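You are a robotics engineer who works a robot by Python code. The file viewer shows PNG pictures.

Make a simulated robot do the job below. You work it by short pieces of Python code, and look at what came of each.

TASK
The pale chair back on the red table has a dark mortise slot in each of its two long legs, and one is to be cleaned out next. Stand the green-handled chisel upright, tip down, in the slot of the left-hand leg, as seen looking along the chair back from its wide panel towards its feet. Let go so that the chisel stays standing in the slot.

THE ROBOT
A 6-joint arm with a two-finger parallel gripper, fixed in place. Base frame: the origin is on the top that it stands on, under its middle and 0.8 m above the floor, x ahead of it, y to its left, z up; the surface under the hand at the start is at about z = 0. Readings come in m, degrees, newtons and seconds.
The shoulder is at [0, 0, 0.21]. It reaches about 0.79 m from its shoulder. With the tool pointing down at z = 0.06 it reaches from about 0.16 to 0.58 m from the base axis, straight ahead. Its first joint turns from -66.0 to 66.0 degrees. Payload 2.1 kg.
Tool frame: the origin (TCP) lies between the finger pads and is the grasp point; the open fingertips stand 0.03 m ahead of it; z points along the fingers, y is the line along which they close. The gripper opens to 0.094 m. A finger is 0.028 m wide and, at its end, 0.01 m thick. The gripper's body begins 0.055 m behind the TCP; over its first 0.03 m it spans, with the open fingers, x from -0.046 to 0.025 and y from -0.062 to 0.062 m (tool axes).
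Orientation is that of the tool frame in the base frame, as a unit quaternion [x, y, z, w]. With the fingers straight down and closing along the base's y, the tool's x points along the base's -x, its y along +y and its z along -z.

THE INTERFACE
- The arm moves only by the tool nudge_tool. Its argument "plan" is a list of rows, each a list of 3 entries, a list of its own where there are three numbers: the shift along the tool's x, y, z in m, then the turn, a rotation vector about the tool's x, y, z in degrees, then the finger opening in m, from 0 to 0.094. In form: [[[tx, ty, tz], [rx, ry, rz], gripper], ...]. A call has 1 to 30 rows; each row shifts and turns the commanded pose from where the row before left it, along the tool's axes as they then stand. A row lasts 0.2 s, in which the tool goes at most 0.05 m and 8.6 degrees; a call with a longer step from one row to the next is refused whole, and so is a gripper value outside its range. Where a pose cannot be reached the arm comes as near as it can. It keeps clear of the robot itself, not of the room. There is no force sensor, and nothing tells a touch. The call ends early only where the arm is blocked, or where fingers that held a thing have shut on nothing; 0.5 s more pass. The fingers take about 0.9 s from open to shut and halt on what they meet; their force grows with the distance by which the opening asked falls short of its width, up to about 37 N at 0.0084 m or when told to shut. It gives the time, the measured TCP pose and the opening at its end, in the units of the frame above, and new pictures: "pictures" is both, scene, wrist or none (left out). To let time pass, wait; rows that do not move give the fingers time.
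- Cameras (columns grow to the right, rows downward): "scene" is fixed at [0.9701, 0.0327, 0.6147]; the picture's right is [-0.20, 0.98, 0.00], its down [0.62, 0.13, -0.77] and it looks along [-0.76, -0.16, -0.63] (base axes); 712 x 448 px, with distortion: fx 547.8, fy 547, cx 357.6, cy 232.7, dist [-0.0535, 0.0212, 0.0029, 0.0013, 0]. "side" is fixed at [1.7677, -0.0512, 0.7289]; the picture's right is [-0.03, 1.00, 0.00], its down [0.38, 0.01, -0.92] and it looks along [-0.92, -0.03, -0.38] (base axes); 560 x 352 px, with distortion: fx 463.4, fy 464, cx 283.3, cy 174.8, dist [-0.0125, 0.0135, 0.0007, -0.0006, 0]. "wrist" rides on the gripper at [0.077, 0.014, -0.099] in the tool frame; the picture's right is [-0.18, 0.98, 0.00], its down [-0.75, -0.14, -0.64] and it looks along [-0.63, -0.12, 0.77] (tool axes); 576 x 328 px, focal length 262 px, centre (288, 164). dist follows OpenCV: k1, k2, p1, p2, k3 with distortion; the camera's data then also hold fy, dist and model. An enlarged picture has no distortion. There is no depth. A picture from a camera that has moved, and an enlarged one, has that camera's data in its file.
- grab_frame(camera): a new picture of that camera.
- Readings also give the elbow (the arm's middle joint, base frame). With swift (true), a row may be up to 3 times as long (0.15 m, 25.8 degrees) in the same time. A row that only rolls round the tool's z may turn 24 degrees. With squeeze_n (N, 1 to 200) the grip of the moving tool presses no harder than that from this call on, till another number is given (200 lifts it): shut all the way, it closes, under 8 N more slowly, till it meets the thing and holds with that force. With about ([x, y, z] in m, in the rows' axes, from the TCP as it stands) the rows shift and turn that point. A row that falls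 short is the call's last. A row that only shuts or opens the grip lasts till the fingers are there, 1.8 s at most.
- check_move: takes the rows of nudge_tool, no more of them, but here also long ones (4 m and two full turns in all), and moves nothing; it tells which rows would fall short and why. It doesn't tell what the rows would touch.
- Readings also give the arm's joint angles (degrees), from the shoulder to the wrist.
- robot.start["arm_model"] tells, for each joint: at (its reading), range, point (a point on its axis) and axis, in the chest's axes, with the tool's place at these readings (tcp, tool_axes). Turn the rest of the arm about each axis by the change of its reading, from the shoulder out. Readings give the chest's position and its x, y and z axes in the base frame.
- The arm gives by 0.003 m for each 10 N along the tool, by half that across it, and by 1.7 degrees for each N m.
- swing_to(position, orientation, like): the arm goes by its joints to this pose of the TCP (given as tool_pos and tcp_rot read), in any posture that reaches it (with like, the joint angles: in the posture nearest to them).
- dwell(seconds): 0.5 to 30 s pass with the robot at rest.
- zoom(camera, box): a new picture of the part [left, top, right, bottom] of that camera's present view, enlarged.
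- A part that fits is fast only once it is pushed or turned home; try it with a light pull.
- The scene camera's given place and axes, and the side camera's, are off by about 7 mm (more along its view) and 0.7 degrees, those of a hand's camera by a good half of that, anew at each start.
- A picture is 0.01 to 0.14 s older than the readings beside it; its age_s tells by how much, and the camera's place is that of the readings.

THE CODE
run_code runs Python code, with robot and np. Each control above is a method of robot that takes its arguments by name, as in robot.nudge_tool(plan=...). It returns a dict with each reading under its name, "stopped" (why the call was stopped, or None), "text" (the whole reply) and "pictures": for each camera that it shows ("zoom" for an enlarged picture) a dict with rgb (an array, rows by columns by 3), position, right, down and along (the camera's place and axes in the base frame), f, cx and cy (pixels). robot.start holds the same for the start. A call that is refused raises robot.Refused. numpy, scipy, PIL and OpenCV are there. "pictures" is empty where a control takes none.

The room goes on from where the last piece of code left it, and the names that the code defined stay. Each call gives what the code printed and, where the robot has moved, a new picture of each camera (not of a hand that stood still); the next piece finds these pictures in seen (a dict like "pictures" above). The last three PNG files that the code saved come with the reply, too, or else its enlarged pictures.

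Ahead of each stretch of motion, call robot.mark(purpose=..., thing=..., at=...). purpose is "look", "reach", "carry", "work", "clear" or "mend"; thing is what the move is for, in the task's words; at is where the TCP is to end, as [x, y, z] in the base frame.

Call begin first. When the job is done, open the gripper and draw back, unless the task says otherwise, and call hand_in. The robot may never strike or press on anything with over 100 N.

Request:
begin()

```text
The code runs in /workdir/runs/start0.
t: 0.0
tool_pos: [0.2658, -0.2644, 0.3137]
tcp_rot: [0.001, 1.0, -0.001, 0.001]
width: 0.094
joint angles: [44.9, 6.9, 0.0, 78.2, -0.1, 89.9, -44.8]
elbow: [0.0209, -0.0211, 0.4578]
chest position: [-0.0005, -0.0006, 0.2099]
chest axes: [[1.0, 0.0, 0.0], [0.0, 1.0, 0.0], [0.0, 0.0, 1.0]]
at 0 s; pictures: scene, wrist, side
```

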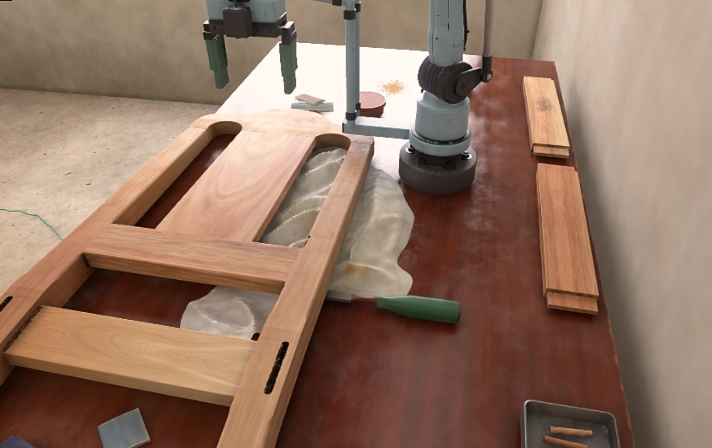

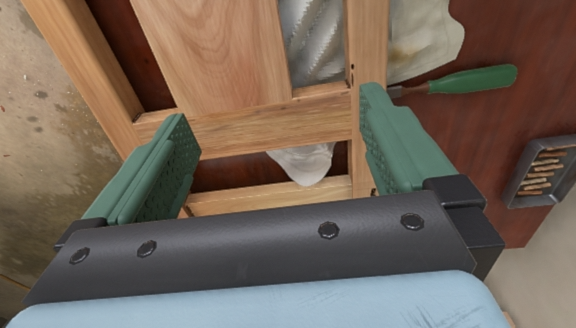

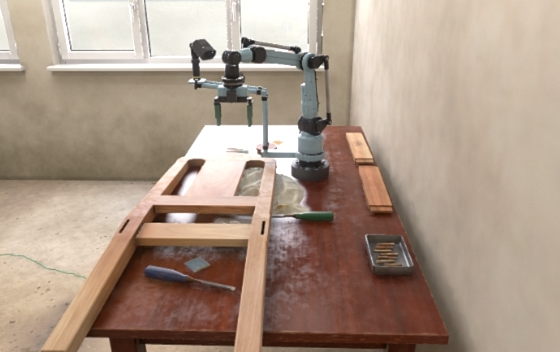

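```python
print(robot.start.keys())
print(robot.start['text'])
print(robot.start['arm_model'])
for k,v in robot.start['pictures'].items():
    print(k,{a:b for a,b in v.items() if a!='rgb'})
z1=robot.zoom(camera='scene',box=[300,250,480,363])
z2=robot.zoom(camera='scene',box=[200,310,350,405])
z3=robot.zoom(camera='side',box=[200,170,360,270])
print(z1['text'])
print({a:b for a,b in z1['pictures']['zoom'].items() if a!='rgb'}, z1['pictures']['zoom']['rgb'].shape)
```

```text
dict_keys(['stopped', 'text', 't', 'tool_pos', 'tcp_rot', 'width', 'joint angles', 'elbow', 'chest position', 'chest axes', 'pictures', 'arm_model'])
t: 0.0
tool_pos: [0.2658, -0.2644, 0.3137]
tcp_rot: [0.001, 1.0, -0.001, 0.001]
width: 0.094
joint angles: [44.9, 6.9, 0.0, 78.2, -0.1, 89.9, -44.8]
elbow: [0.0209, -0.0211, 0.4578]
chest position: [-0.0005, -0.0006, 0.2099]
chest axes: [[1.0, 0.0, 0.0], [0.0, 1.0, 0.0], [0.0, 0.0, 1.0]]
{'at': [44.88, 6.91, 0.0, 78.19, -0.07, 89.93, -44.82], 'range': [[-64.0, 64.0], [-52.0, 84.0], [0.0, 0.0], [28.0, 167.0], [-164.0, 164.0], [-115.0, 115.0], [-172.0, 172.0]], 'point': [[0.0, 0.0, -0.11], [0.0, 0.0, 0.0], [0.0064, -0.0064, 0.0745], [0.0213, -0.0212, 0.2482], [0.1947, -0.1939, 0.2994], [0.2656, -0.2644, 0.2994], [0.2656, -0.2645, 0.2384]], 'axis': [[0.0, 0.0, -1.0], [0.0, 0.0, 0.0], [0.0, 0.0, 0.0], [0.0, 0.0, 0.0], [0.7086, -0.7056, 0.0], [0.7056, 0.7086, -0.0013], [0.0, -0.0018, -1.0]], 'slides': [False, False, False, False, False, False, False], 'tcp': [0.2656, -0.2648, 0.1034], 'tool_axes': [[-1.0, 0.001, 0.0], [0.001, 1.0, -0.0018], [0.0, -0.0018, -1.0]]}
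scene {'position': array([0.9701, 0.0327, 0.6147]), 'right': array([-0.2048,  0.9788,  0.    ]), 'down': array([ 0.6205,  0.1298, -0.7734]), 'along': array([-0.757 , -0.1584, -0.634 ]), 'f': 547.8, 'cx': 357.6, 'cy': 232.7, 'fy': 547.0, 'dist': array([-0.0535,  0.0212,  0.0029,  0.0013,  0.    ]), 'model': 'radial', 'age_s': 0.102}
wrist {'position': array([ 0.1887, -0.2484,  0.4129]), 'right': array([ 1.850e-01,  9.827e-01, -4.000e-04]), 'down': array([ 0.7531, -0.1416,  0.6425]), 'along': array([ 0.6314, -0.1192, -0.7662]), 'f': 261.5, 'cx': 288.0, 'cy': 164.0, 'age_s': 0.044}
side {'position': array([ 1.7677, -0.0512,  0.7289]), 'right': array([-0.032 ,  0.9995,  0.    ]), 'down': array([ 0.3842,  0.0123, -0.9232]), 'along': array([-0.9227, -0.0296, -0.3844]), 'f': 463.4, 'cx': 283.3, 'cy': 174.8, 'fy': 464.0, 'dist': array([-0.0125,  0.0135,  0.0007, -0.0006,  0.    ]), 'model': 'radial', 'age_s': 0.071}
3.94 times; it has an f, cx and cy of its own
{'position': array([0.9701, 0.0327, 0.6147]), 'right': array([-0.2048,  0.9788,  0.    ]), 'down': array([ 0.6205,  0.1298, -0.7734]), 'along': array([-0.757 , -0.1584, -0.634 ]), 'f': 2160.5, 'cx': 227.7, 'cy': -67.6, 'age_s': 0.102} (449, 712, 3)
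at 0 s; pictures: 002_zoom.png, 003_zoom.png, 004_zoom.png
```

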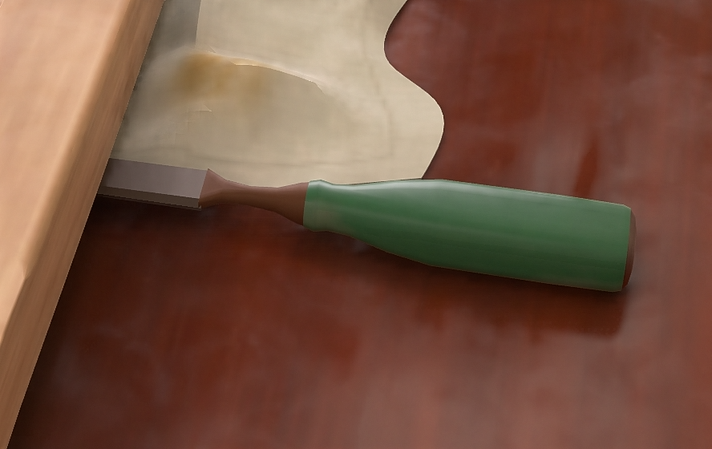

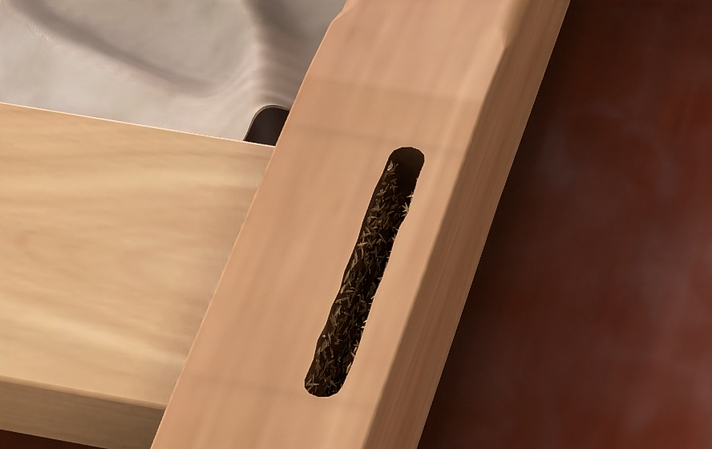

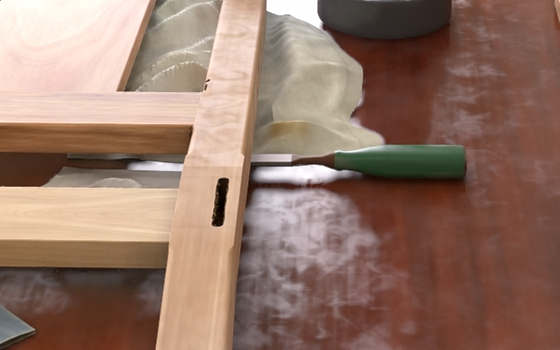

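```python
from PIL import Image
import cv2
from scipy.spatial.transform import Rotation as Rot
def ray(c,u,v):
    fy=c.get('fy',c['f'])
    if 'dist' in c and c['dist'] is not None:
        K=np.array([[c['f'],0,c['cx']],[0,fy,c['cy']],[0,0,1]])
        p=cv2.undistortPoints(np.array([[[u,v]]],float),K,np.array(c['dist']))[0,0]
    else: p=[(u-c['cx'])/c['f'],(v-c['cy'])/fy]
    d=p[0]*c['right']+p[1]*c['down']+c['along']
    return np.array(c['position']),d/np.linalg.norm(d)
def onz(c,u,v,z):
    o,d=ray(c,u,v); return o+d*(z-o[2])/d[2]
def tri(*obs):
    A=np.zeros((3,3));b=np.zeros(3);rs=[]
    for c,u,v in obs:
        o,d=ray(c,u,v);M=np.eye(3)-np.outer(d,d);A+=M;b+=M@o;rs.append((o,M))
    p=np.linalg.solve(A,b)
    return p,[round(float(np.linalg.norm(M@(p-o))),4) for o,M in rs]
def proj(c,p):
    q=np.array(p)-c['position'];x=q@c['right']/(q@c['along']);y=q@c['down']/(q@c['along'])
    if 'dist' in c:
        k1,k2,p1,p2,k3=c['dist'];r2=x*x+y*y;k=1+k1*r2+k2*r2*r2
        x,y=x*k+2*p1*x*y+p2*(r2+2*x*x),y*k+p1*(r2+2*y*y)+2*p2*x*y
    return np.array([c['cx']+c['f']*x,c['cy']+c.get('fy',c['f'])*y])
def Z(cam,box): return robot.zoom(camera=cam,box=box)['pictures']['zoom']
np.set_printoptions(precision=4,suppress=True)
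S0=robot.start['pictures']
sc_ch=z1['pictures']['zoom'];sc_sl=z2['pictures']['zoom'];sd_0=z3['pictures']['zoom']
sd_tip=Z('side',[205,195,285,245])
sd_h=Z('side',[265,190,345,240])
w_ch=Z('wrist',[370,35,530,126])
```

```text
at 0 s; pictures: 005_zoom.png, 006_zoom.png, 007_zoom.png
```

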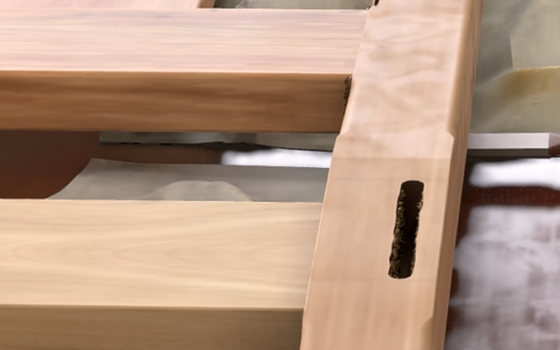

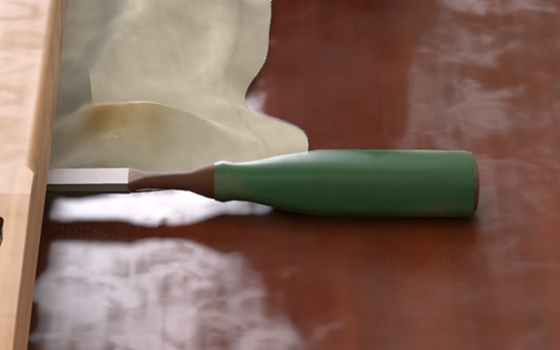

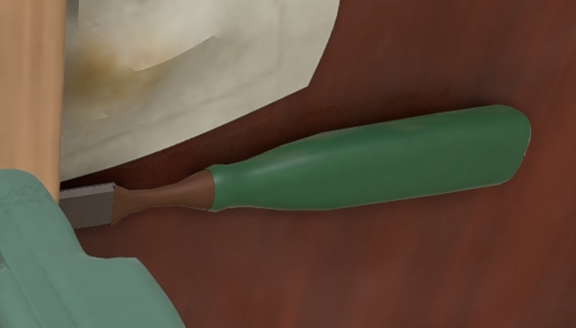

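```python
print('ferrule',tri((sc_ch,306,203),(sd_h,215,181),(w_ch,212,188)))
print('ferrule',tri((sc_ch,306,203),(w_ch,212,188)))
print('butt',tri((sc_ch,631,248),(sd_h,476,184),(w_ch,524,144)))
print('shoulder',tri((sc_ch,205,188),(sd_h,129,180),(w_ch,113,203)))
print('slot far',tri((sc_sl,408,148),(sd_tip,412,181)))
print('slot near',tri((sc_sl,320,397),(sd_tip,400,278)))
a=Z('scene',[220,260,340,335])
b=Z('wrist',[290,60,410,128])
c=Z('side',[140,250,250,319])
```

```text
ferrule (array([ 0.4029, -0.0558,  0.0119]), [0.0007, 0.0026, 0.0027])
ferrule (array([ 0.4032, -0.0567,  0.0104]), [0.0014, 0.0014])
butt (array([0.4049, 0.0683, 0.0153]), [0.0009, 0.001, 0.0002])
shoulder (array([ 0.4022, -0.0967,  0.011 ]), [0.0019, 0.003, 0.0042])
slot far (array([ 0.5541, -0.1472,  0.0744]), [0.0006, 0.0006])
slot near (array([ 0.6305, -0.1462,  0.0713]), [0.0011, 0.0011])
at 0 s; pictures: 008_zoom.png, 009_zoom.png, 010_zoom.png
```

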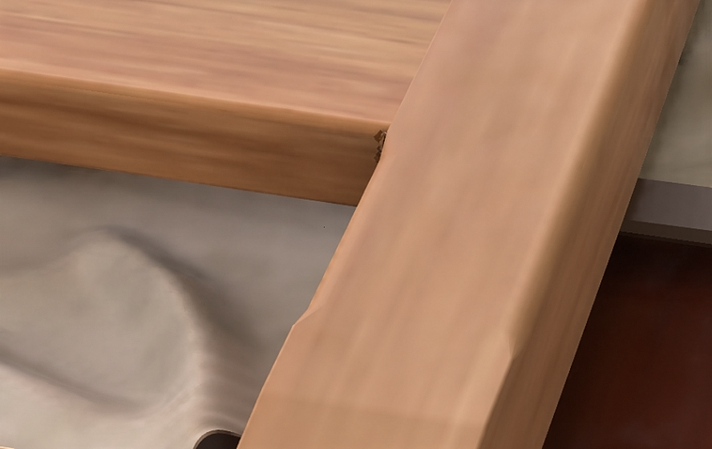

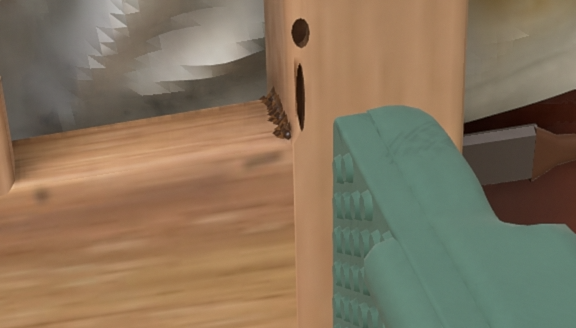

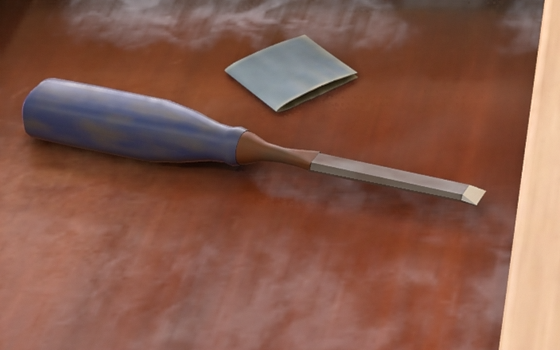

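```python
sc_sl2=Z('scene',[228,335,328,398])
sc_b=Z('scene',[400,285,480,335])
sd_sl=Z('side',[243,214,283,239])
for nm,pts in [('slot w',[(386,165),(422,170),(305,378),(341,385)]),('leg',[(275,145),(468,160),(165,410),(375,420)])]:
    for p in pts: print(nm,p,onz(sc_sl,*p,0.073))
print('blade',[onz(sc_ch,*p,0.011) for p in [(208,169),(200,205),(110,158),(100,193)]])
print('blade w',[onz(w_ch,*p,0.011) for p in [(113,183),(111,222)]])
print('side hidden',onz(sd_tip,335,143,0.008))
print('blue',[onz(c,*p,z) for p,z in [((27,105),0.015),((240,147),0.012),((314,161),0.01),((482,197),0.003)]])
```

```text
slot w (386, 165) [ 0.56  -0.151  0.073]
slot w (422, 170) [ 0.5597 -0.1411  0.073 ]
slot w (305, 378) [ 0.6276 -0.1499  0.073 ]
slot w (341, 385) [ 0.6277 -0.1406  0.073 ]
leg (275, 145) [ 0.5597 -0.1824  0.073 ]
leg (468, 160) [ 0.5539 -0.13    0.073 ]
leg (165, 410) [ 0.6433 -0.1804  0.073 ]
leg (375, 420) [ 0.6355 -0.1293  0.073 ]
blade [array([ 0.3929, -0.0959,  0.011 ]), array([ 0.4122, -0.0949,  0.011 ]), array([ 0.3949, -0.1347,  0.011 ]), array([ 0.4139, -0.1338,  0.011 ])]
blade w [array([ 0.3926, -0.102 ,  0.011 ]), array([ 0.4117, -0.1012,  0.011 ])]
side hidden [ 0.3934 -0.197   0.008 ]
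blue [array([ 0.733 , -0.4548,  0.015 ]), array([ 0.7625, -0.3352,  0.012 ]), array([ 0.7705, -0.2954,  0.01  ]), array([ 0.7883, -0.207 ,  0.003 ])]
at 0 s; pictures: 011_zoom.png, 012_zoom.png, 013_zoom.png
```

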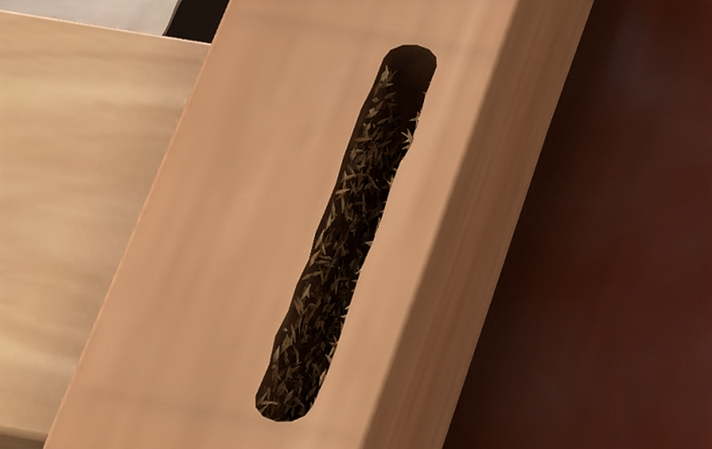

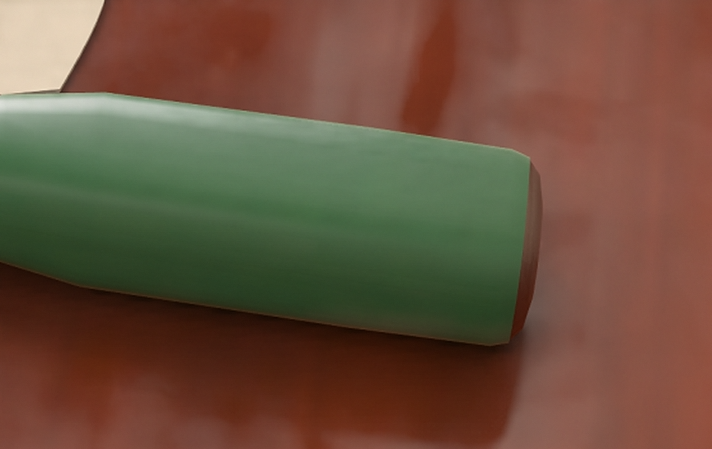

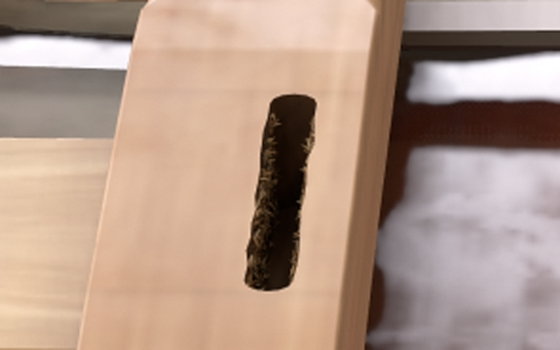

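```python
def plane(c,p,q):
    o,d1=ray(c,*p);_,d2=ray(c,*q);n=np.cross(d1,d2);n/=np.linalg.norm(n);return o,n
def mid(c,e1,e2):
    o,n1=plane(c,*e1);_,n2=plane(c,*e2);n=n1+n2;return o,n/np.linalg.norm(n)
P=[mid(sc_b,[(105,93),(510,149)],[(80,287),(490,345)]),mid(w_ch,[(325,133),(497,104)],[(330,209),(500,185)]),mid(sd_h,[(315,150),(465,151)],[(315,215),(465,217)])]
for y in [-0.19,-0.1,-0.01,0.06]:
    A=np.array([[n[0],n[2]] for o,n in P]);b=np.array([n@o-n[1]*y for o,n in P])
    print(y,np.linalg.lstsq(A,b,rcond=None)[0],np.linalg.solve(A[:2],b[:2]))
print('belly',onz(sc_b,92,190,0.015))
print('cloth',[onz(sc_ch,*p,0.001) for p in [(443,125),(425,175)]],[onz(w_ch,*p,0.001) for p in [(308,86),(338,10),(200,128)]])
print('slot far',tri((sc_sl2,412,45),(sd_sl,293,94)))
print('slot near',tri((sc_sl2,280,421),(sd_sl,268,291)))
print('chamfer ends',tri((a,512,355),(sd_sl,376,10)),tri((a,293,326),(sd_sl,141,10)))
print('leg edge',[onz(w_ch,*p,z) for p,z in [((66,10),0.06),((60,190),0.062)]])
o1=Z('side',[40,150,360,352]);o2=Z('side',[100,212,150,243]);o3=Z('side',[170,25,350,138])
```

```text
-0.19 [0.4027 0.0105] [0.4032 0.0082]
-0.1 [0.4032 0.0119] [0.4036 0.0102]
-0.01 [0.4037 0.0132] [0.4039 0.0121]
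0.06 [0.4041 0.0142] [0.4042 0.0137]
belly [ 0.4066 -0.0053  0.015 ]
cloth [array([ 0.3397, -0.0103,  0.001 ]), array([ 0.369 , -0.0136,  0.001 ])] [array([ 0.3684, -0.0204,  0.001 ]), array([ 0.3387, -0.015 ,  0.001 ]), array([ 0.3787, -0.063 ,  0.001 ])]
slot far (array([ 0.5542, -0.147 ,  0.075 ]), [0.0006, 0.0006])
slot near (array([ 0.6299, -0.1463,  0.0706]), [0.0011, 0.0011])
chamfer ends (array([ 0.5135, -0.1319,  0.0741]), [0.0006, 0.0006]) (array([ 0.5146, -0.1827,  0.0735]), [0.0009, 0.0009])
leg edge [array([ 0.2997, -0.1415,  0.06  ]), array([ 0.3659, -0.1407,  0.062 ])]
at 0 s; pictures: 014_zoom.png, 015_zoom.png, 016_zoom.png
```

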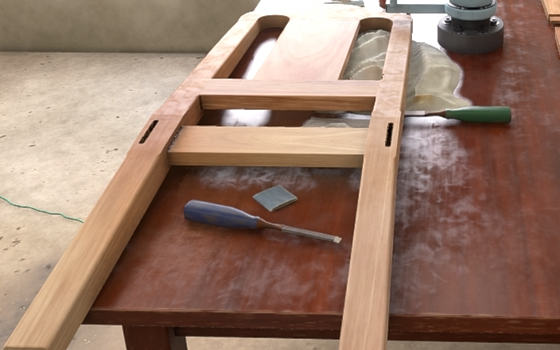

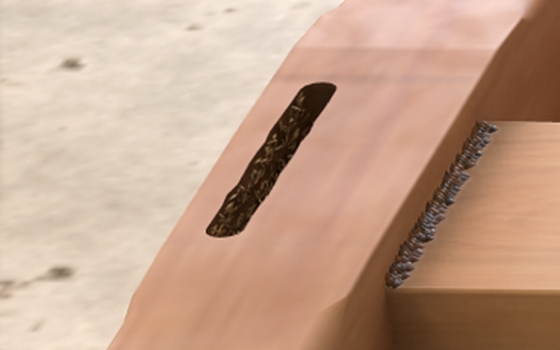

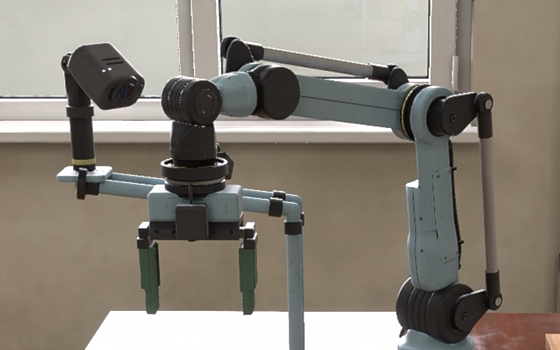

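```python
from scipy.spatial.transform import Slerp
def axes(x,z):
    z=np.array(z,float);z/=np.linalg.norm(z);x=np.array(x,float);x-=z*(x@z);x/=np.linalg.norm(x)
    return Rot.from_matrix(np.c_[x,np.cross(z,x),z])
def rows_from(p,R,poses):
    rows=[]
    for q,Q,g in poses:
        rows.append([R.inv().apply(q-p).tolist(),(R.inv()*Q).as_rotvec(degrees=True).tolist(),float(g)]);p,R=q,Q
    return rows
def seg(p,R,g,q,Q,h,n,ease=True):
    s=Slerp([0,1],Rot.concatenate([R,Q]));out=[]
    for i in range(1,n+1):
        t=i/n
        if ease:t=t*t*(3-2*t)
        out.append((p+(np.array(q)-p)*t,s(t),g+(h-g)*t))
    return out
cp=np.array(robot.start['tool_pos']);cR=Rot.from_quat(robot.start['tcp_rot']);cg=0.094
def run(poses,**k):
    global cp,cR,cg,last,mp,mR
    last=robot.nudge_tool(plan=rows_from(cp,cR,poses),**k)
    cp,cR,cg=poses[-1]
    mp=np.array(last['tool_pos']);mR=Rot.from_quat(last['tcp_rot'])
    print(last['text']);print('stopped',last['stopped'],'err',mp-cp,(mR*cR.inv()).as_rotvec(degrees=True))
    return last
ph=np.radians(10)
zg=np.array([-np.sin(ph),0,-np.cos(ph)]);Rg=axes([0,1,0],zg)
H=np.array([0.404,0.009,0.0145])
pg=H-zg*0.022
ppre=pg-zg*0.075
print(pg,ppre)
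for xs,ps in [(0.59,10),(0.61,10.7),(0.617,13),(0.617,11)]:
    ps=np.radians(ps);zf=np.array([np.sin(ps),-np.cos(ps),0]);Rf=axes([0,0,1],zf)
    pf=np.array([xs,-0.146,0.285])-zf*0.022
    W=[(ppre,Rg,0.056),(pg,Rg,0.056),(pg+[0,0.09,0.004],Rg,0.03),(pg+[0,0.09,0.15],Rg,0.03)]
    Rm=Rot.from_rotvec([-45,0,0],degrees=True)*axes([-1,0,0],[0,0,-1])
    W+=[(np.array([0.5,0,0.28]),Rm,0.03),(pf,Rf,0.03),(pf-[0,0,0.055],Rf,0.03)]
    print(xs,robot.check_move(plan=rows_from(cp,cR,W))['text'])
```

```text
[0.4078 0.009  0.0362] [0.4208 0.009  0.11  ]
0.59 every row is in reach
0.61 every row is in reach
0.617 every row is in reach
0.617 every row is in reach
at 0 s; pictures: scene, wrist, side
```

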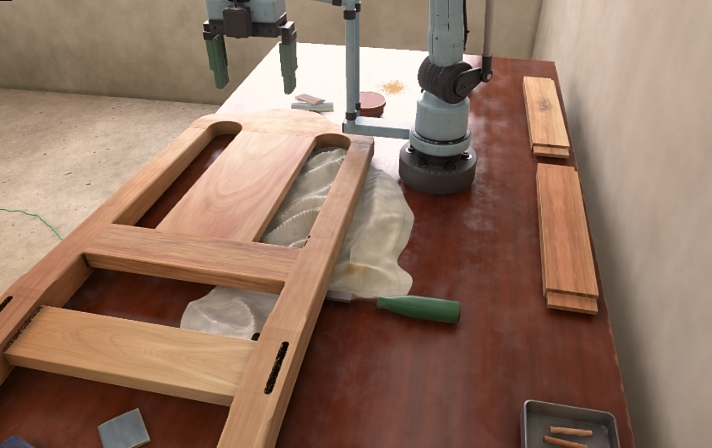

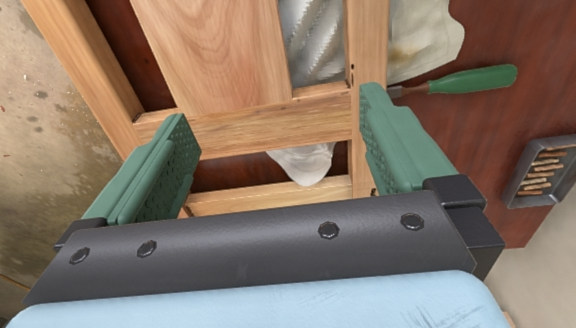

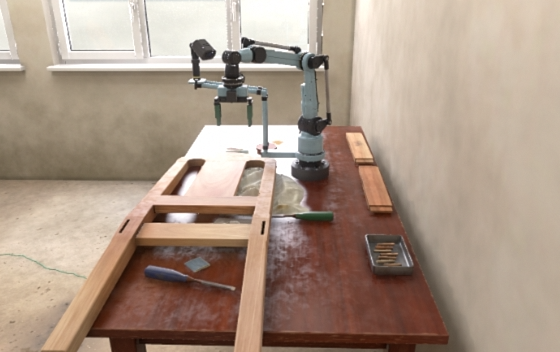

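```python
robot.mark(purpose='reach',thing='green-handled chisel',at=pg.tolist())
run(seg(cp,cR,cg,ppre,Rg,0.056,17))
```

```text
t: 3.8
tool_pos: [0.4193, 0.0092, 0.1099]
tcp_rot: [0.704, 0.705, -0.062, -0.063]
width: 0.0568
joint angles: [-0.9, 32.4, 0.0, 118.1, 0.3, 100.2, 90.8]
elbow: [0.1325, 0.0025, 0.4219]
joints allow a turn about the tool's z of: [80.0, -260.0]
chest position: [-0.0005, -0.0006, 0.2099]
chest axes: [[1.0, 0.0, 0.0], [0.0, 1.0, 0.0], [0.0, 0.0, 1.0]]
stopped None err [-0.0015  0.0002 -0.0001] [0.0878 0.1395 0.0736]
at 4 s; pictures: scene, wrist, side
```

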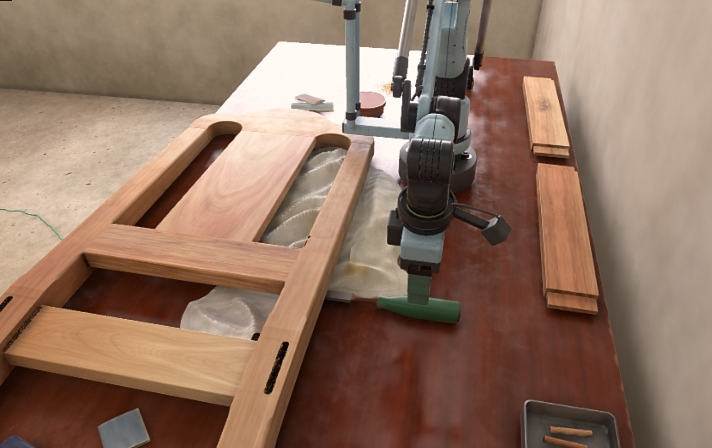

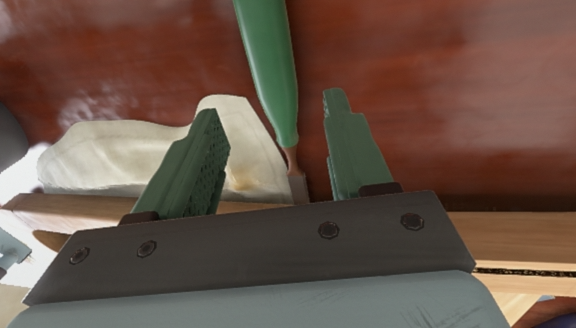

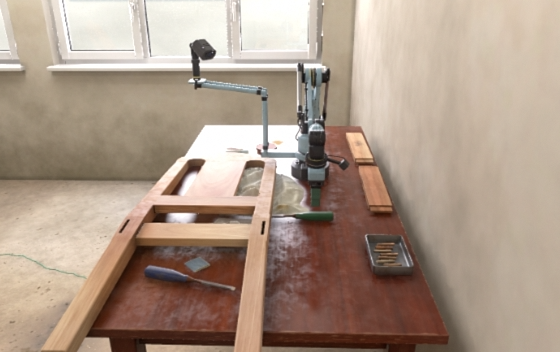

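```python
W1=seen['wrist']
w1a=Z('wrist',[100,0,470,210]);w1b=Z('wrist',[440,205,576,300]);s1=Z('side',[265,165,365,228])
```

```text
at 4 s; pictures: 024_zoom.png, 025_zoom.png, 026_zoom.png
```

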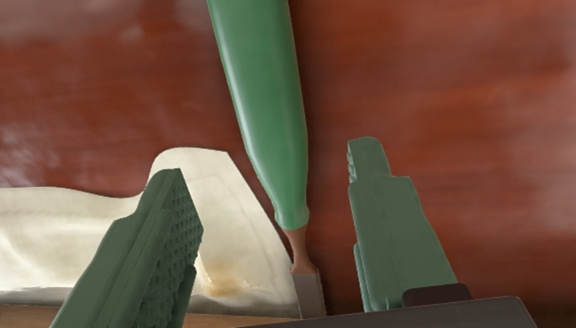

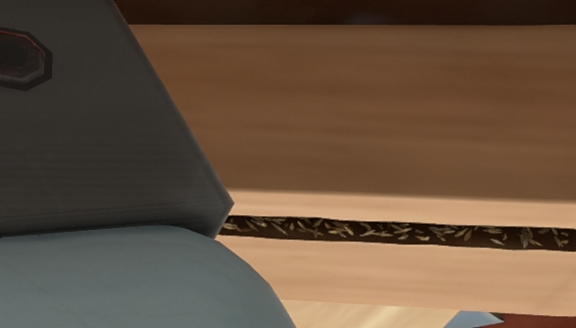

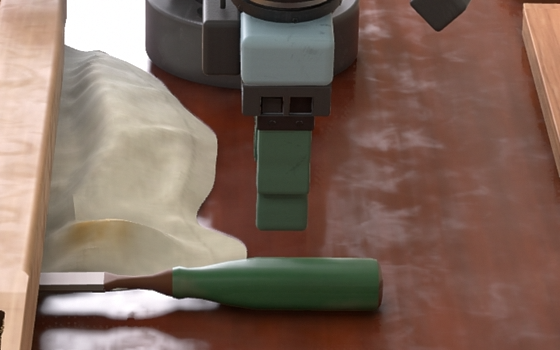

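```python
print([onz(w1a,*p,z) for p,z in [((248,2),0.015),((274,135),0.014),((293,228),0.012),((305,272),0.01)]])
print('blade',onz(w1a,292,275,0.01),onz(w1a,319,271,0.01))
print('ferrule',tri((sc_ch,306,203),(w_ch,212,188),(w1a,293,222)))
print('cloth',[onz(w1a,*p,0.001) for p in [(226,151),(170,149)]])
def ony(c,u,v,y):
    o,d=ray(c,u,v); return o+d*(y-o[1])/d[1]
print('slot',[ony(w1b,*p,-0.146) for p in [(230,226),(400,233),(570,239)]])
for u,v1,v2 in [(232,215,236),(300,217,239),(360,221,242),(420,223,245),(480,226,248),(560,227,250)]:
    m=ony(w1b,u,(v1+v2)/2,-0.146);print(m,onz(w1b,u,v1,m[2])[1]-onz(w1b,u,v2,m[2])[1])
for s in(-1,1):
  for x in(-.014,.014):
    p=mp+mR.apply([x,s*0.0284,0.03]);print(s,x,proj(w1a,p),proj(s1,p))
```

```text
[array([0.3925, 0.0608, 0.015 ]), array([0.3907, 0.0019, 0.014 ]), array([ 0.3889, -0.0591,  0.012 ]), array([ 0.3897, -0.0977,  0.01  ])]
blade [ 0.3801 -0.1003  0.01  ] [ 0.3993 -0.097   0.01  ]
ferrule (array([ 0.3975, -0.0565,  0.0108]), [0.0038, 0.0058, 0.008])
cloth [array([ 0.3563, -0.0104,  0.001 ]), array([ 0.3222, -0.0059,  0.001 ])]
slot [array([ 0.5444, -0.146 ,  0.0769]), array([ 0.579 , -0.146 ,  0.0757]), array([ 0.6112, -0.146 ,  0.0744])]
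[ 0.5449 -0.146   0.0767] 0.00971564812690176
[ 0.559  -0.146   0.0761] 0.010004404724438892
[ 0.571 -0.146  0.076] 0.009412751387845197
[ 0.5828 -0.146   0.0756] 0.009717879669821378
[ 0.5943 -0.146   0.0753] 0.009580714227290926
[ 0.6094 -0.146   0.0744] 0.009821696404280211
-1 -0.014 [228.736 231.42 ] [256.8841 162.6683]
-1 0.014 [206.2263 168.3056] [304.3815 163.219 ]
1 -0.014 [373.797  209.4388] [258.8803 219.8682]
1 0.014 [369.0181 140.349 ] [307.9193 220.4684]
at 4 s; pictures: none, as the robot has not moved
```

```python
T0=(np.array(robot.start['tool_pos']),Rot.from_quat(robot.start['tcp_rot']));T1=(mp.copy(),mR)
w1c=Z('wrist',[170,70,400,201]);sc1=Z('scene',[340,240,470,322]);w1d=Z('wrist',[0,130,200,244])
```

```text
at 4 s; pictures: 027_zoom.png, 028_zoom.png, 029_zoom.png
```

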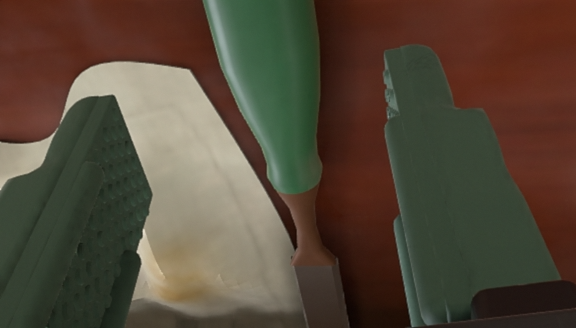

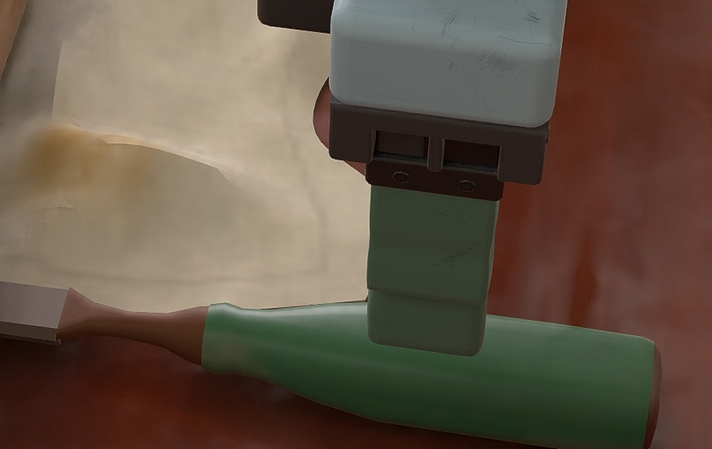

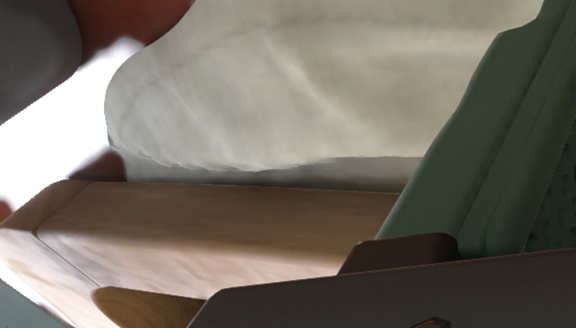

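```python
from scipy.optimize import least_squares
def corr(c,e):
    M=np.c_[c['right'],c['down'],c['along']];M2=M@Rot.from_rotvec(e[3:]).as_matrix()
    d={k:v for k,v in c.items() if k!='rgb'};d['position']=c['position']+M@e[:3];d['right'],d['down'],d['along']=M2.T;return d
def tp(T,v):return T[0]+T[1].apply(v)
SC,SD,WR=0,1,2
fixed=[(WR,w1c,113,96,tp(T1,[.0135,-.0284,.0295]),.001),(WR,w1c,152,196,tp(T1,[-.0135,-.0284,.0295]),.001),(WR,w1c,385,49,tp(T1,[.0135,.0284,.0295]),.001),
(WR,S0['wrist'],183,113,tp(T0,[.0135,-.047,.0295]),.001),(WR,S0['wrist'],201,153,tp(T0,[-.0135,-.047,.0295]),.001),(WR,S0['wrist'],360,85,tp(T0,[.0135,.047,.0295]),.001),
(SD,s1,282,231,tp(T1,[0,.038,.0295]),.001),(SD,o3,152,314,tp(T0,[-.0135,-.052,.0295]),.0012),(SD,o3,249,315,tp(T0,[-.0135,.052,.0295]),.0012),
(SC,sc1,424,350,tp(T1,[0,.038,.0295]),.001),(SC,S0['scene'],222,89,tp(T0,[-.0135,-.052,.0295]),.0015),(SC,S0['scene'],290,94,tp(T0,[-.0135,.052,.0295]),.0015)]
free={'fer':[(SC,sc_ch,306,203),(SD,sd_h,215,181),(WR,w_ch,210,188),(WR,w1c,296,193,[0,0,.0085])],
'sh':[(SC,sc_ch,208,169),(WR,w_ch,113,183),(WR,w1c,293,265),(SD,sd_h,129,168)],
'cl':[(WR,w_ch,308,86),(WR,w1c,190,69)],
'butt':[(SC,sc_ch,631,248),(SD,sd_h,476,184),(WR,w_ch,522,144)],
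's0':[(SC,sc_sl2,412,45),(SD,sd_sl,293,94)],'s1':[(SC,sc_sl2,280,421),(SD,sd_sl,268,291)]}
lines=[('s0','s1',WR,w1b,300,228),('s0','s1',WR,w1b,560,238.5),('fer','butt',WR,w1a,248,2),('fer','butt',WR,w1a,274,135)]
def solve():
    names=list(free)
    x0=np.r_[np.zeros(18),np.concatenate([tri(*[o[1:4] for o in free[n]])[0] for n in names])]
    def res(x):
        E=x[:18].reshape(3,6);Pn=dict(zip(names,x[18:].reshape(-1,3)));r=[]
        for i,k in enumerate([1,1,.6]): r+=list(E[i]/(k*np.array([.005,.005,.008,.009,.009,.009])))
        def e(i,c,u,v,p,s):
            cc=corr(c,E[i]);return list((proj(cc,p)-[u,v])/c['f']*((p-cc['position'])@cc['along'])/s)
        for o in fixed:r+=e(*o)
        for n in names:
            for o in free[n]: r+=e(*o[:4],Pn[n]+(np.array(o[4]) if len(o)>4 else 0),.0007)
        for A,B,i,c_,u,v in lines:
            o,d=ray(corr(c_,E[i]),u,v);nn=np.cross(d,Pn[B]-Pn[A]);r.append(nn@(Pn[A]-o)/np.linalg.norm(nn)/.0005)
        r.append((Pn['cl'][2]-.001)/.001)
        return np.array(r)
    s=least_squares(res,x0,x_scale=.001)
    return s.x[:18].reshape(3,6),dict(zip(names,s.x[18:].reshape(-1,3))),s
E,Pn,s=solve();print(E,Pn,s.cost,np.round(s.fun,1),sep='\n')
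```

```text
[[-0.0012 -0.0022 -0.0135  0.0037  0.0033 -0.0035]
 [ 0.0013  0.0041 -0.0091  0.0039 -0.0009 -0.006 ]
 [ 0.007   0.0014  0.0039  0.0074  0.007  -0.0078]]
{'fer': array([ 0.3998, -0.053 ,  0.0137]), 'sh': array([ 0.3902, -0.0946,  0.0142]), 'cl': array([ 0.3662, -0.0131,  0.0011]), 'butt': array([0.4003, 0.0717, 0.0167]), 's0': array([ 0.5501, -0.1476,  0.0728]), 's1': array([ 0.6292, -0.1463,  0.07  ])}
25.020210011825952
[-0.2 -0.4 -1.7  0.4  0.4 -0.4  0.3  0.8 -1.1  0.4 -0.1 -0.7  2.3  0.5
  0.8  1.4  1.3 -1.4  0.7 -1.   0.8 -0.6 -0.1 -0.3 -0.8  1.  -0.3  0.5
 -1.6  0.5 -0.1  0.8  1.3 -0.8 -0.4 -0.2 -0.7  0.4 -0.5 -0.8 -1.1  0.3
  0.7  0.  -0.4  0.  -0.1 -0.1 -1.2  0.6 -0.1 -0.   1.   0.3 -0.6  0.2
 -0.8  0.8  0.4 -0.6  0.8  0.3  0.3  0.4  0.7 -1.7 -1.1 -0.9  0.6 -0.2
 -0.3  0.6 -0.3 -0.3  0.4  0.4  0.5  0.  -0.1  1.9  0.1]
at 4 s; pictures: none, as the robot has not moved
```

```python
H=np.array([0.4008,0.012,0.0153]);pg=H-zg*0.022
robot.mark(purpose='reach',thing='green-handled chisel',at=pg.tolist())
ps=seg(cp,cR,cg,pg,Rg,0.049,7)
run(ps+[(pg,Rg,0.049),(pg,Rg,0.0)])
T2=(mp.copy(),mR)
g1=Z('scene',[310,245,480,352]);g2=Z('side',[265,185,345,235])
```

```text
t: 6.3
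tool_pos: [0.4034, 0.0107, 0.0369]
tcp_rot: [0.704, 0.705, -0.061, -0.063]
width: 0.0301
joint angles: [-1.4, 39.3, 0.0, 134.1, 0.4, 100.1, 91.3]
elbow: [0.1604, 0.004, 0.4029]
joints allow a turn about the tool's z of: [80.0, -260.0]
chest position: [-0.0005, -0.0006, 0.2099]
chest axes: [[1.0, 0.0, 0.0], [0.0, 1.0, 0.0], [0.0, 0.0, 1.0]]
stopped None err [-0.0012 -0.0013 -0.0001] [0.1685 0.0588 0.0666]
at 6 s; pictures: scene, wrist, side, 031_zoom.png, 032_zoom.png
```

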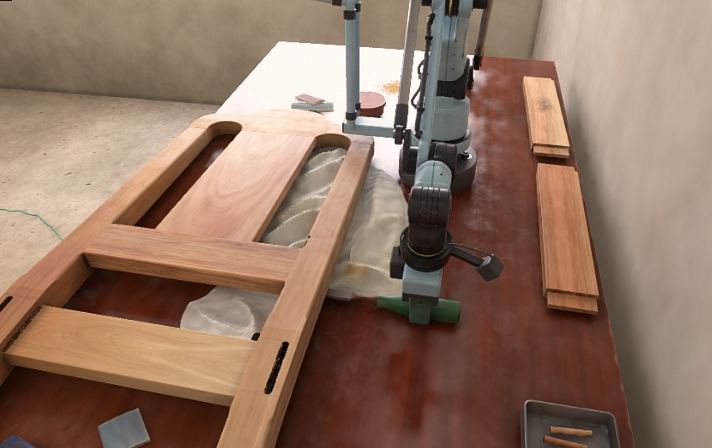

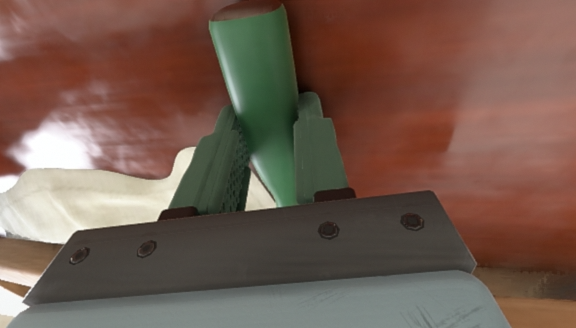

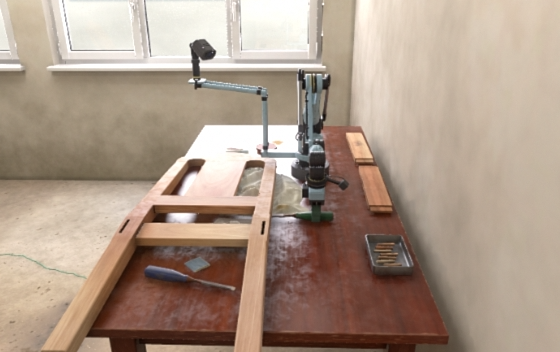

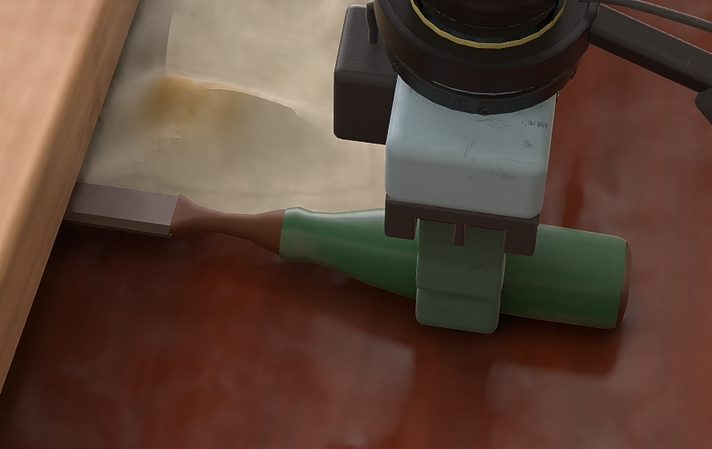

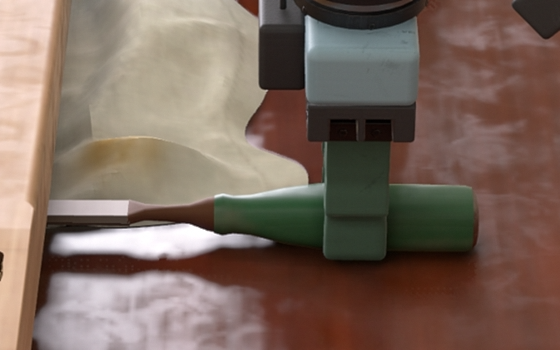

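```python
po=pg+[0,0.085,0.004]
robot.mark(purpose='carry',thing='green-handled chisel',at=po.tolist())
ps=seg(cp,cR,0,po,Rg,0,8)
ps=[(np.array([p[0],p[1],pg[2]+z]),R_,g) for (p,R_,g),z in zip(ps,[.0015,.002,.002,.002,.0025,.003,.0035,.004])]
run(ps)
T3=(mp.copy(),mR)
g3=Z('scene',[315,255,435,330]);g4=Z('side',[265,185,365,248])
```

```text
t: 8.3
tool_pos: [0.4038, 0.0952, 0.0408]
tcp_rot: [0.703, 0.705, -0.062, -0.064]
width: 0.0301
joint angles: [-12.3, 40.4, 0.0, 131.8, 2.4, 99.9, 102.4]
elbow: [0.1584, 0.0352, 0.4016]
joints allow a turn about the tool's z of: [70.0, -270.0]
chest position: [-0.0005, -0.0006, 0.2099]
chest axes: [[1.0, 0.0, 0.0], [0.0, 1.0, 0.0], [0.0, 0.0, 1.0]]
stopped None err [-0.0008 -0.0018 -0.0002] [0.1756 0.2274 0.1474]
at 8 s; pictures: scene, wrist, side, 035_zoom.png, 036_zoom.png
```

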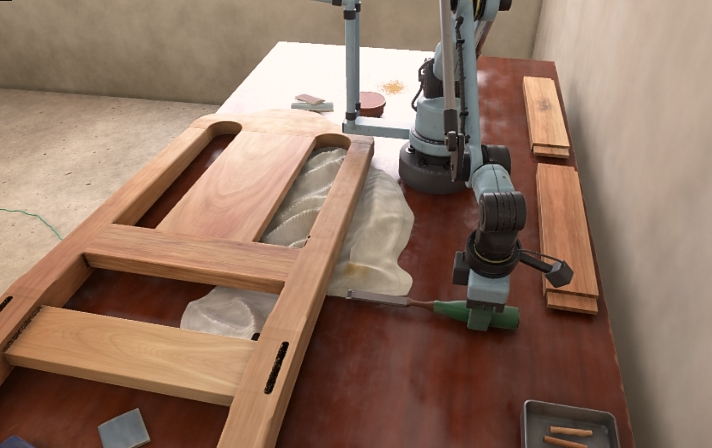

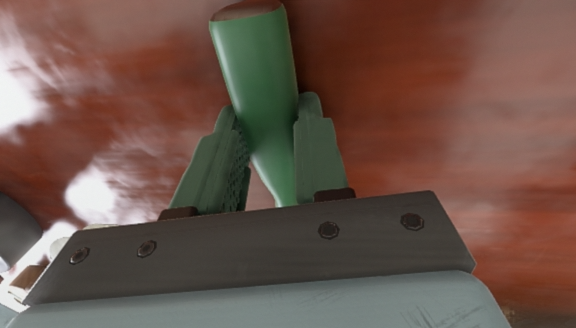

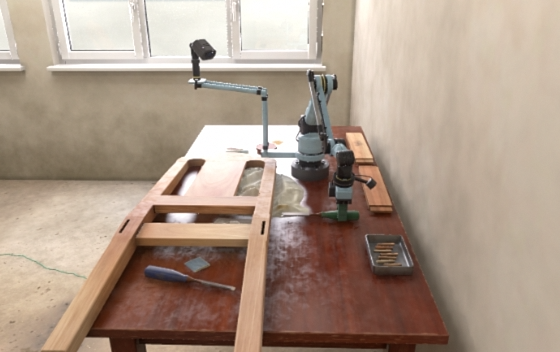

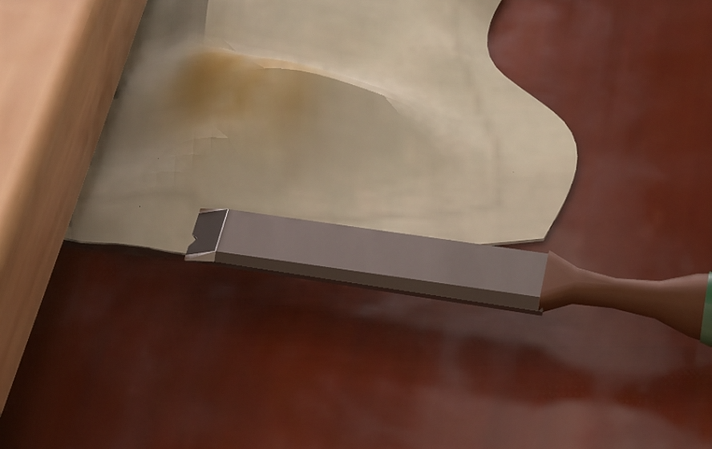

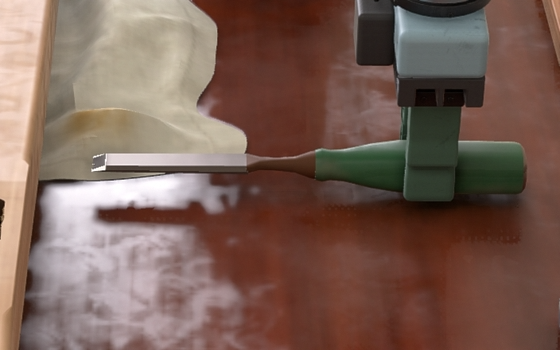

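```python
g5=Z('side',[276,200,326,231]);g6=Z('scene',[400,275,530,357])
C=lambda c,i:corr(c,E[i])
def tl(T,p):return T[1].inv().apply(p-T[0])
t1=tri((C(g3,SC),200,209),(C(g4,SD),93,158));t2=tri((C(g3,SC),185,260),(C(g4,SD),92,171))
h1=tri((C(g3,SC),548,253),(C(g4,SD),247,154));h2=tri((C(g3,SC),540,314),(C(g4,SD),247,174))
fe=tri((C(g3,SC),704,307),(C(g4,SD),316,165))
for n,t in zip(['t1','t2','h1','h2','fe'],[t1,t2,h1,h2,fe]):print(n,t,tl(T3,t[0]))
print(proj(C(g4,SD),tp(T3,[0,.025,.0295])),proj(C(g6,SC),tp(T3,[0,.025,.0295])))
```

```text
t1 (array([ 0.3865, -0.1014,  0.0149]), [0.0002, 0.0002]) [-0.1967 -0.013   0.028 ]
t2 (array([ 0.407 , -0.1011,  0.0166]), [0.0, 0.0]) [-0.1963  0.0068  0.0228]
h1 (array([ 0.3896, -0.0087,  0.0214]), [0.0004, 0.0004]) [-0.104  -0.0108  0.0214]
h2 (array([ 0.4066, -0.0085,  0.0165]), [0.0001, 0.0001]) [-0.1038  0.0067  0.0231]
fe (array([0.3981, 0.0324, 0.0192]), [0.0004, 0.0004]) [-0.0628 -0.002   0.0221]
[422.7587 204.5749] [405.6413 304.9164]
at 8 s; pictures: 038_zoom.png, 039_zoom.png
```

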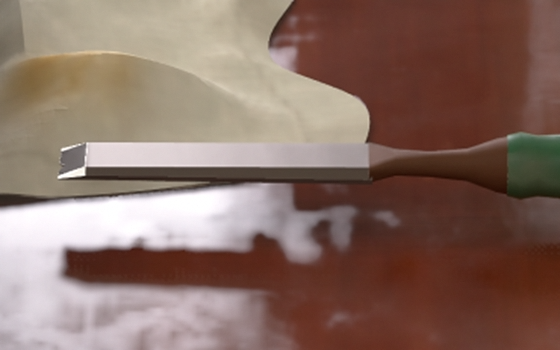

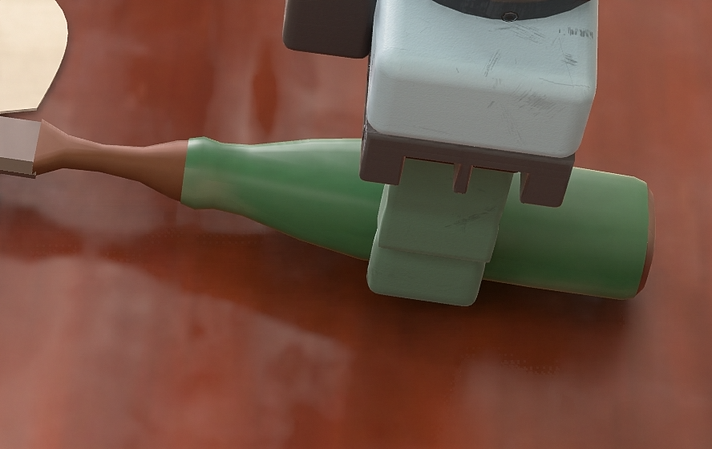

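```python
t1=tri((C(g3,SC),200,209),(C(g5,SD),62,150));t2=tri((C(g3,SC),185,260),(C(g5,SD),57,179))
print(t1,t2,tl(T3,t1[0]),tl(T3,t2[0]))
bt=tri((C(g6,SC),648,238),(C(g4,SD),524,168));print(bt,tl(T3,bt[0]))
tipT=(tl(T3,t1[0])+tl(T3,t2[0]))/2-np.array([0,0,.002])
axT=tipT-tl(T3,bt[0]);axT/=np.linalg.norm(axT)
wT=tl(T3,t1[0])-tl(T3,t2[0]);wT-=axT*(wT@axT);wT/=np.linalg.norm(wT)
print(tipT,axT,wT)
def pose_for(tip,yaw=0.9,leanx=0,leany=0):
    d=-np.array([np.tan(np.radians(leanx)),np.tan(np.radians(leany)),1.])
    R=axes([np.cos(np.radians(yaw)),np.sin(np.radians(yaw)),0],d)*axes(wT,axT).inv()
    return np.array(tip)-R.apply(tipT),R
pf,Rf=pose_for([0.611,-0.1466,0.088],yaw=1.5)
print(pf,Rf.as_matrix())
R0=axes([0,1,0],[0,0,-1])
def Rpath(u):
    base=lambda u:Rot.from_rotvec([-90*max(0,(u-.12)/.88),0,0],degrees=True)*Rot.from_rotvec([0,0,180*u],degrees=True)*R0
    a0=(Rg*base(0).inv()).as_rotvec();a1=(Rf*base(1).inv()).as_rotvec()
    return Rot.from_rotvec(a0*(1-u)+a1*u)*base(u)
pl=po+np.array([0.025,-0.015,0.125])
A=seg(cp,cR,0,pl,Rpath(.12),0,7)
A=[(np.r_[po[:2]+(pl-po)[:2]*((p[2]-po[2])/.125)**2,p[2]],R_,g) for p,R_,g in A]
v=np.minimum(1,np.minimum(np.arange(1,31)/3.5,np.arange(30,0,-1)/6));tt=np.cumsum(v)/v.sum()
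c1=pl+[0.04,-0.04,0.09];c2=pf+[-0.05,0.05,0.03]
B=[((1-t)**3*pl+3*(1-t)**2*t*c1+3*(1-t)*t*t*c2+t**3*pf,Rpath(.12+.88*t),0) for t in tt]
for p,R_,g in A+B[::3]+B[-1:]:print(p,p+R_.apply(tipT))
rw=rows_from(cp,cR,A+B);print(max(np.linalg.norm(r[1]) for r in rw),max(np.linalg.norm(r[0]) for r in rw))
print(robot.check_move(plan=rows_from(cp,cR,A[-1:]+B[1:]))['text'])
```

```text
(array([ 0.3879, -0.1011,  0.0163]), [0.0003, 0.0003]) (array([ 0.4061, -0.1014,  0.0157]), [0.0002, 0.0002]) [-0.1963 -0.0119  0.0264] [-0.1967  0.0061  0.0237]
(array([0.3963, 0.1573, 0.0191]), [0.0001, 0.0001]) [ 0.062  -0.0033  0.0228]
[-0.1965 -0.0029  0.0231] [-1.      0.0017  0.001 ] [-0.0015 -0.9891  0.1473]
[ 0.6039 -0.1246  0.2845] [[-0.0014 -0.9849  0.1731]
 [-0.0013 -0.1731 -0.9849]
 [ 1.     -0.0017 -0.001 ]]
[0.4047 0.097  0.0479] [ 0.4021 -0.0996  0.025 ]
[0.4056 0.0964 0.0657] [ 0.4141 -0.0997  0.041 ]
[0.4085 0.0947 0.0902] [ 0.4321 -0.0999  0.0631]
[0.4138 0.0915 0.1168] [ 0.4537 -0.1001  0.0872]
[0.4207 0.0874 0.1412] [ 0.4753 -0.1002  0.1095]
[0.4269 0.0836 0.159 ] [ 0.492  -0.1003  0.1258]
[0.4296 0.082  0.166 ] [ 0.4987 -0.1003  0.1322]
[0.4309 0.0807 0.1689] [ 0.5063 -0.0996  0.1375]
[0.4434 0.0673 0.1928] [ 0.567  -0.0866  0.1787]
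[0.4613 0.0464 0.2197] [ 0.6294 -0.0578  0.2158]
[0.4813 0.022  0.2432] [ 0.6733 -0.0245  0.2317]
[ 0.5028 -0.0047  0.2627] [0.6969 0.0019 0.2252]
[ 0.5249 -0.0324  0.2777] [0.7016 0.0112 0.2   ]
[ 0.5471 -0.0599  0.2877] [ 0.6906 -0.0026  0.1641]
[ 0.5686 -0.0857  0.2922] [ 0.6682 -0.0398  0.1275]
[ 0.5887 -0.1086  0.2907] [ 0.6386 -0.0947  0.0998]
[ 0.601  -0.1217  0.2861] [ 0.6167 -0.1362  0.0894]
[ 0.6039 -0.1246  0.2845] [ 0.611  -0.1466  0.088 ]
7.221770683488677 0.02731753144806183
every row is in reach
at 8 s; pictures: scene, wrist, side
```

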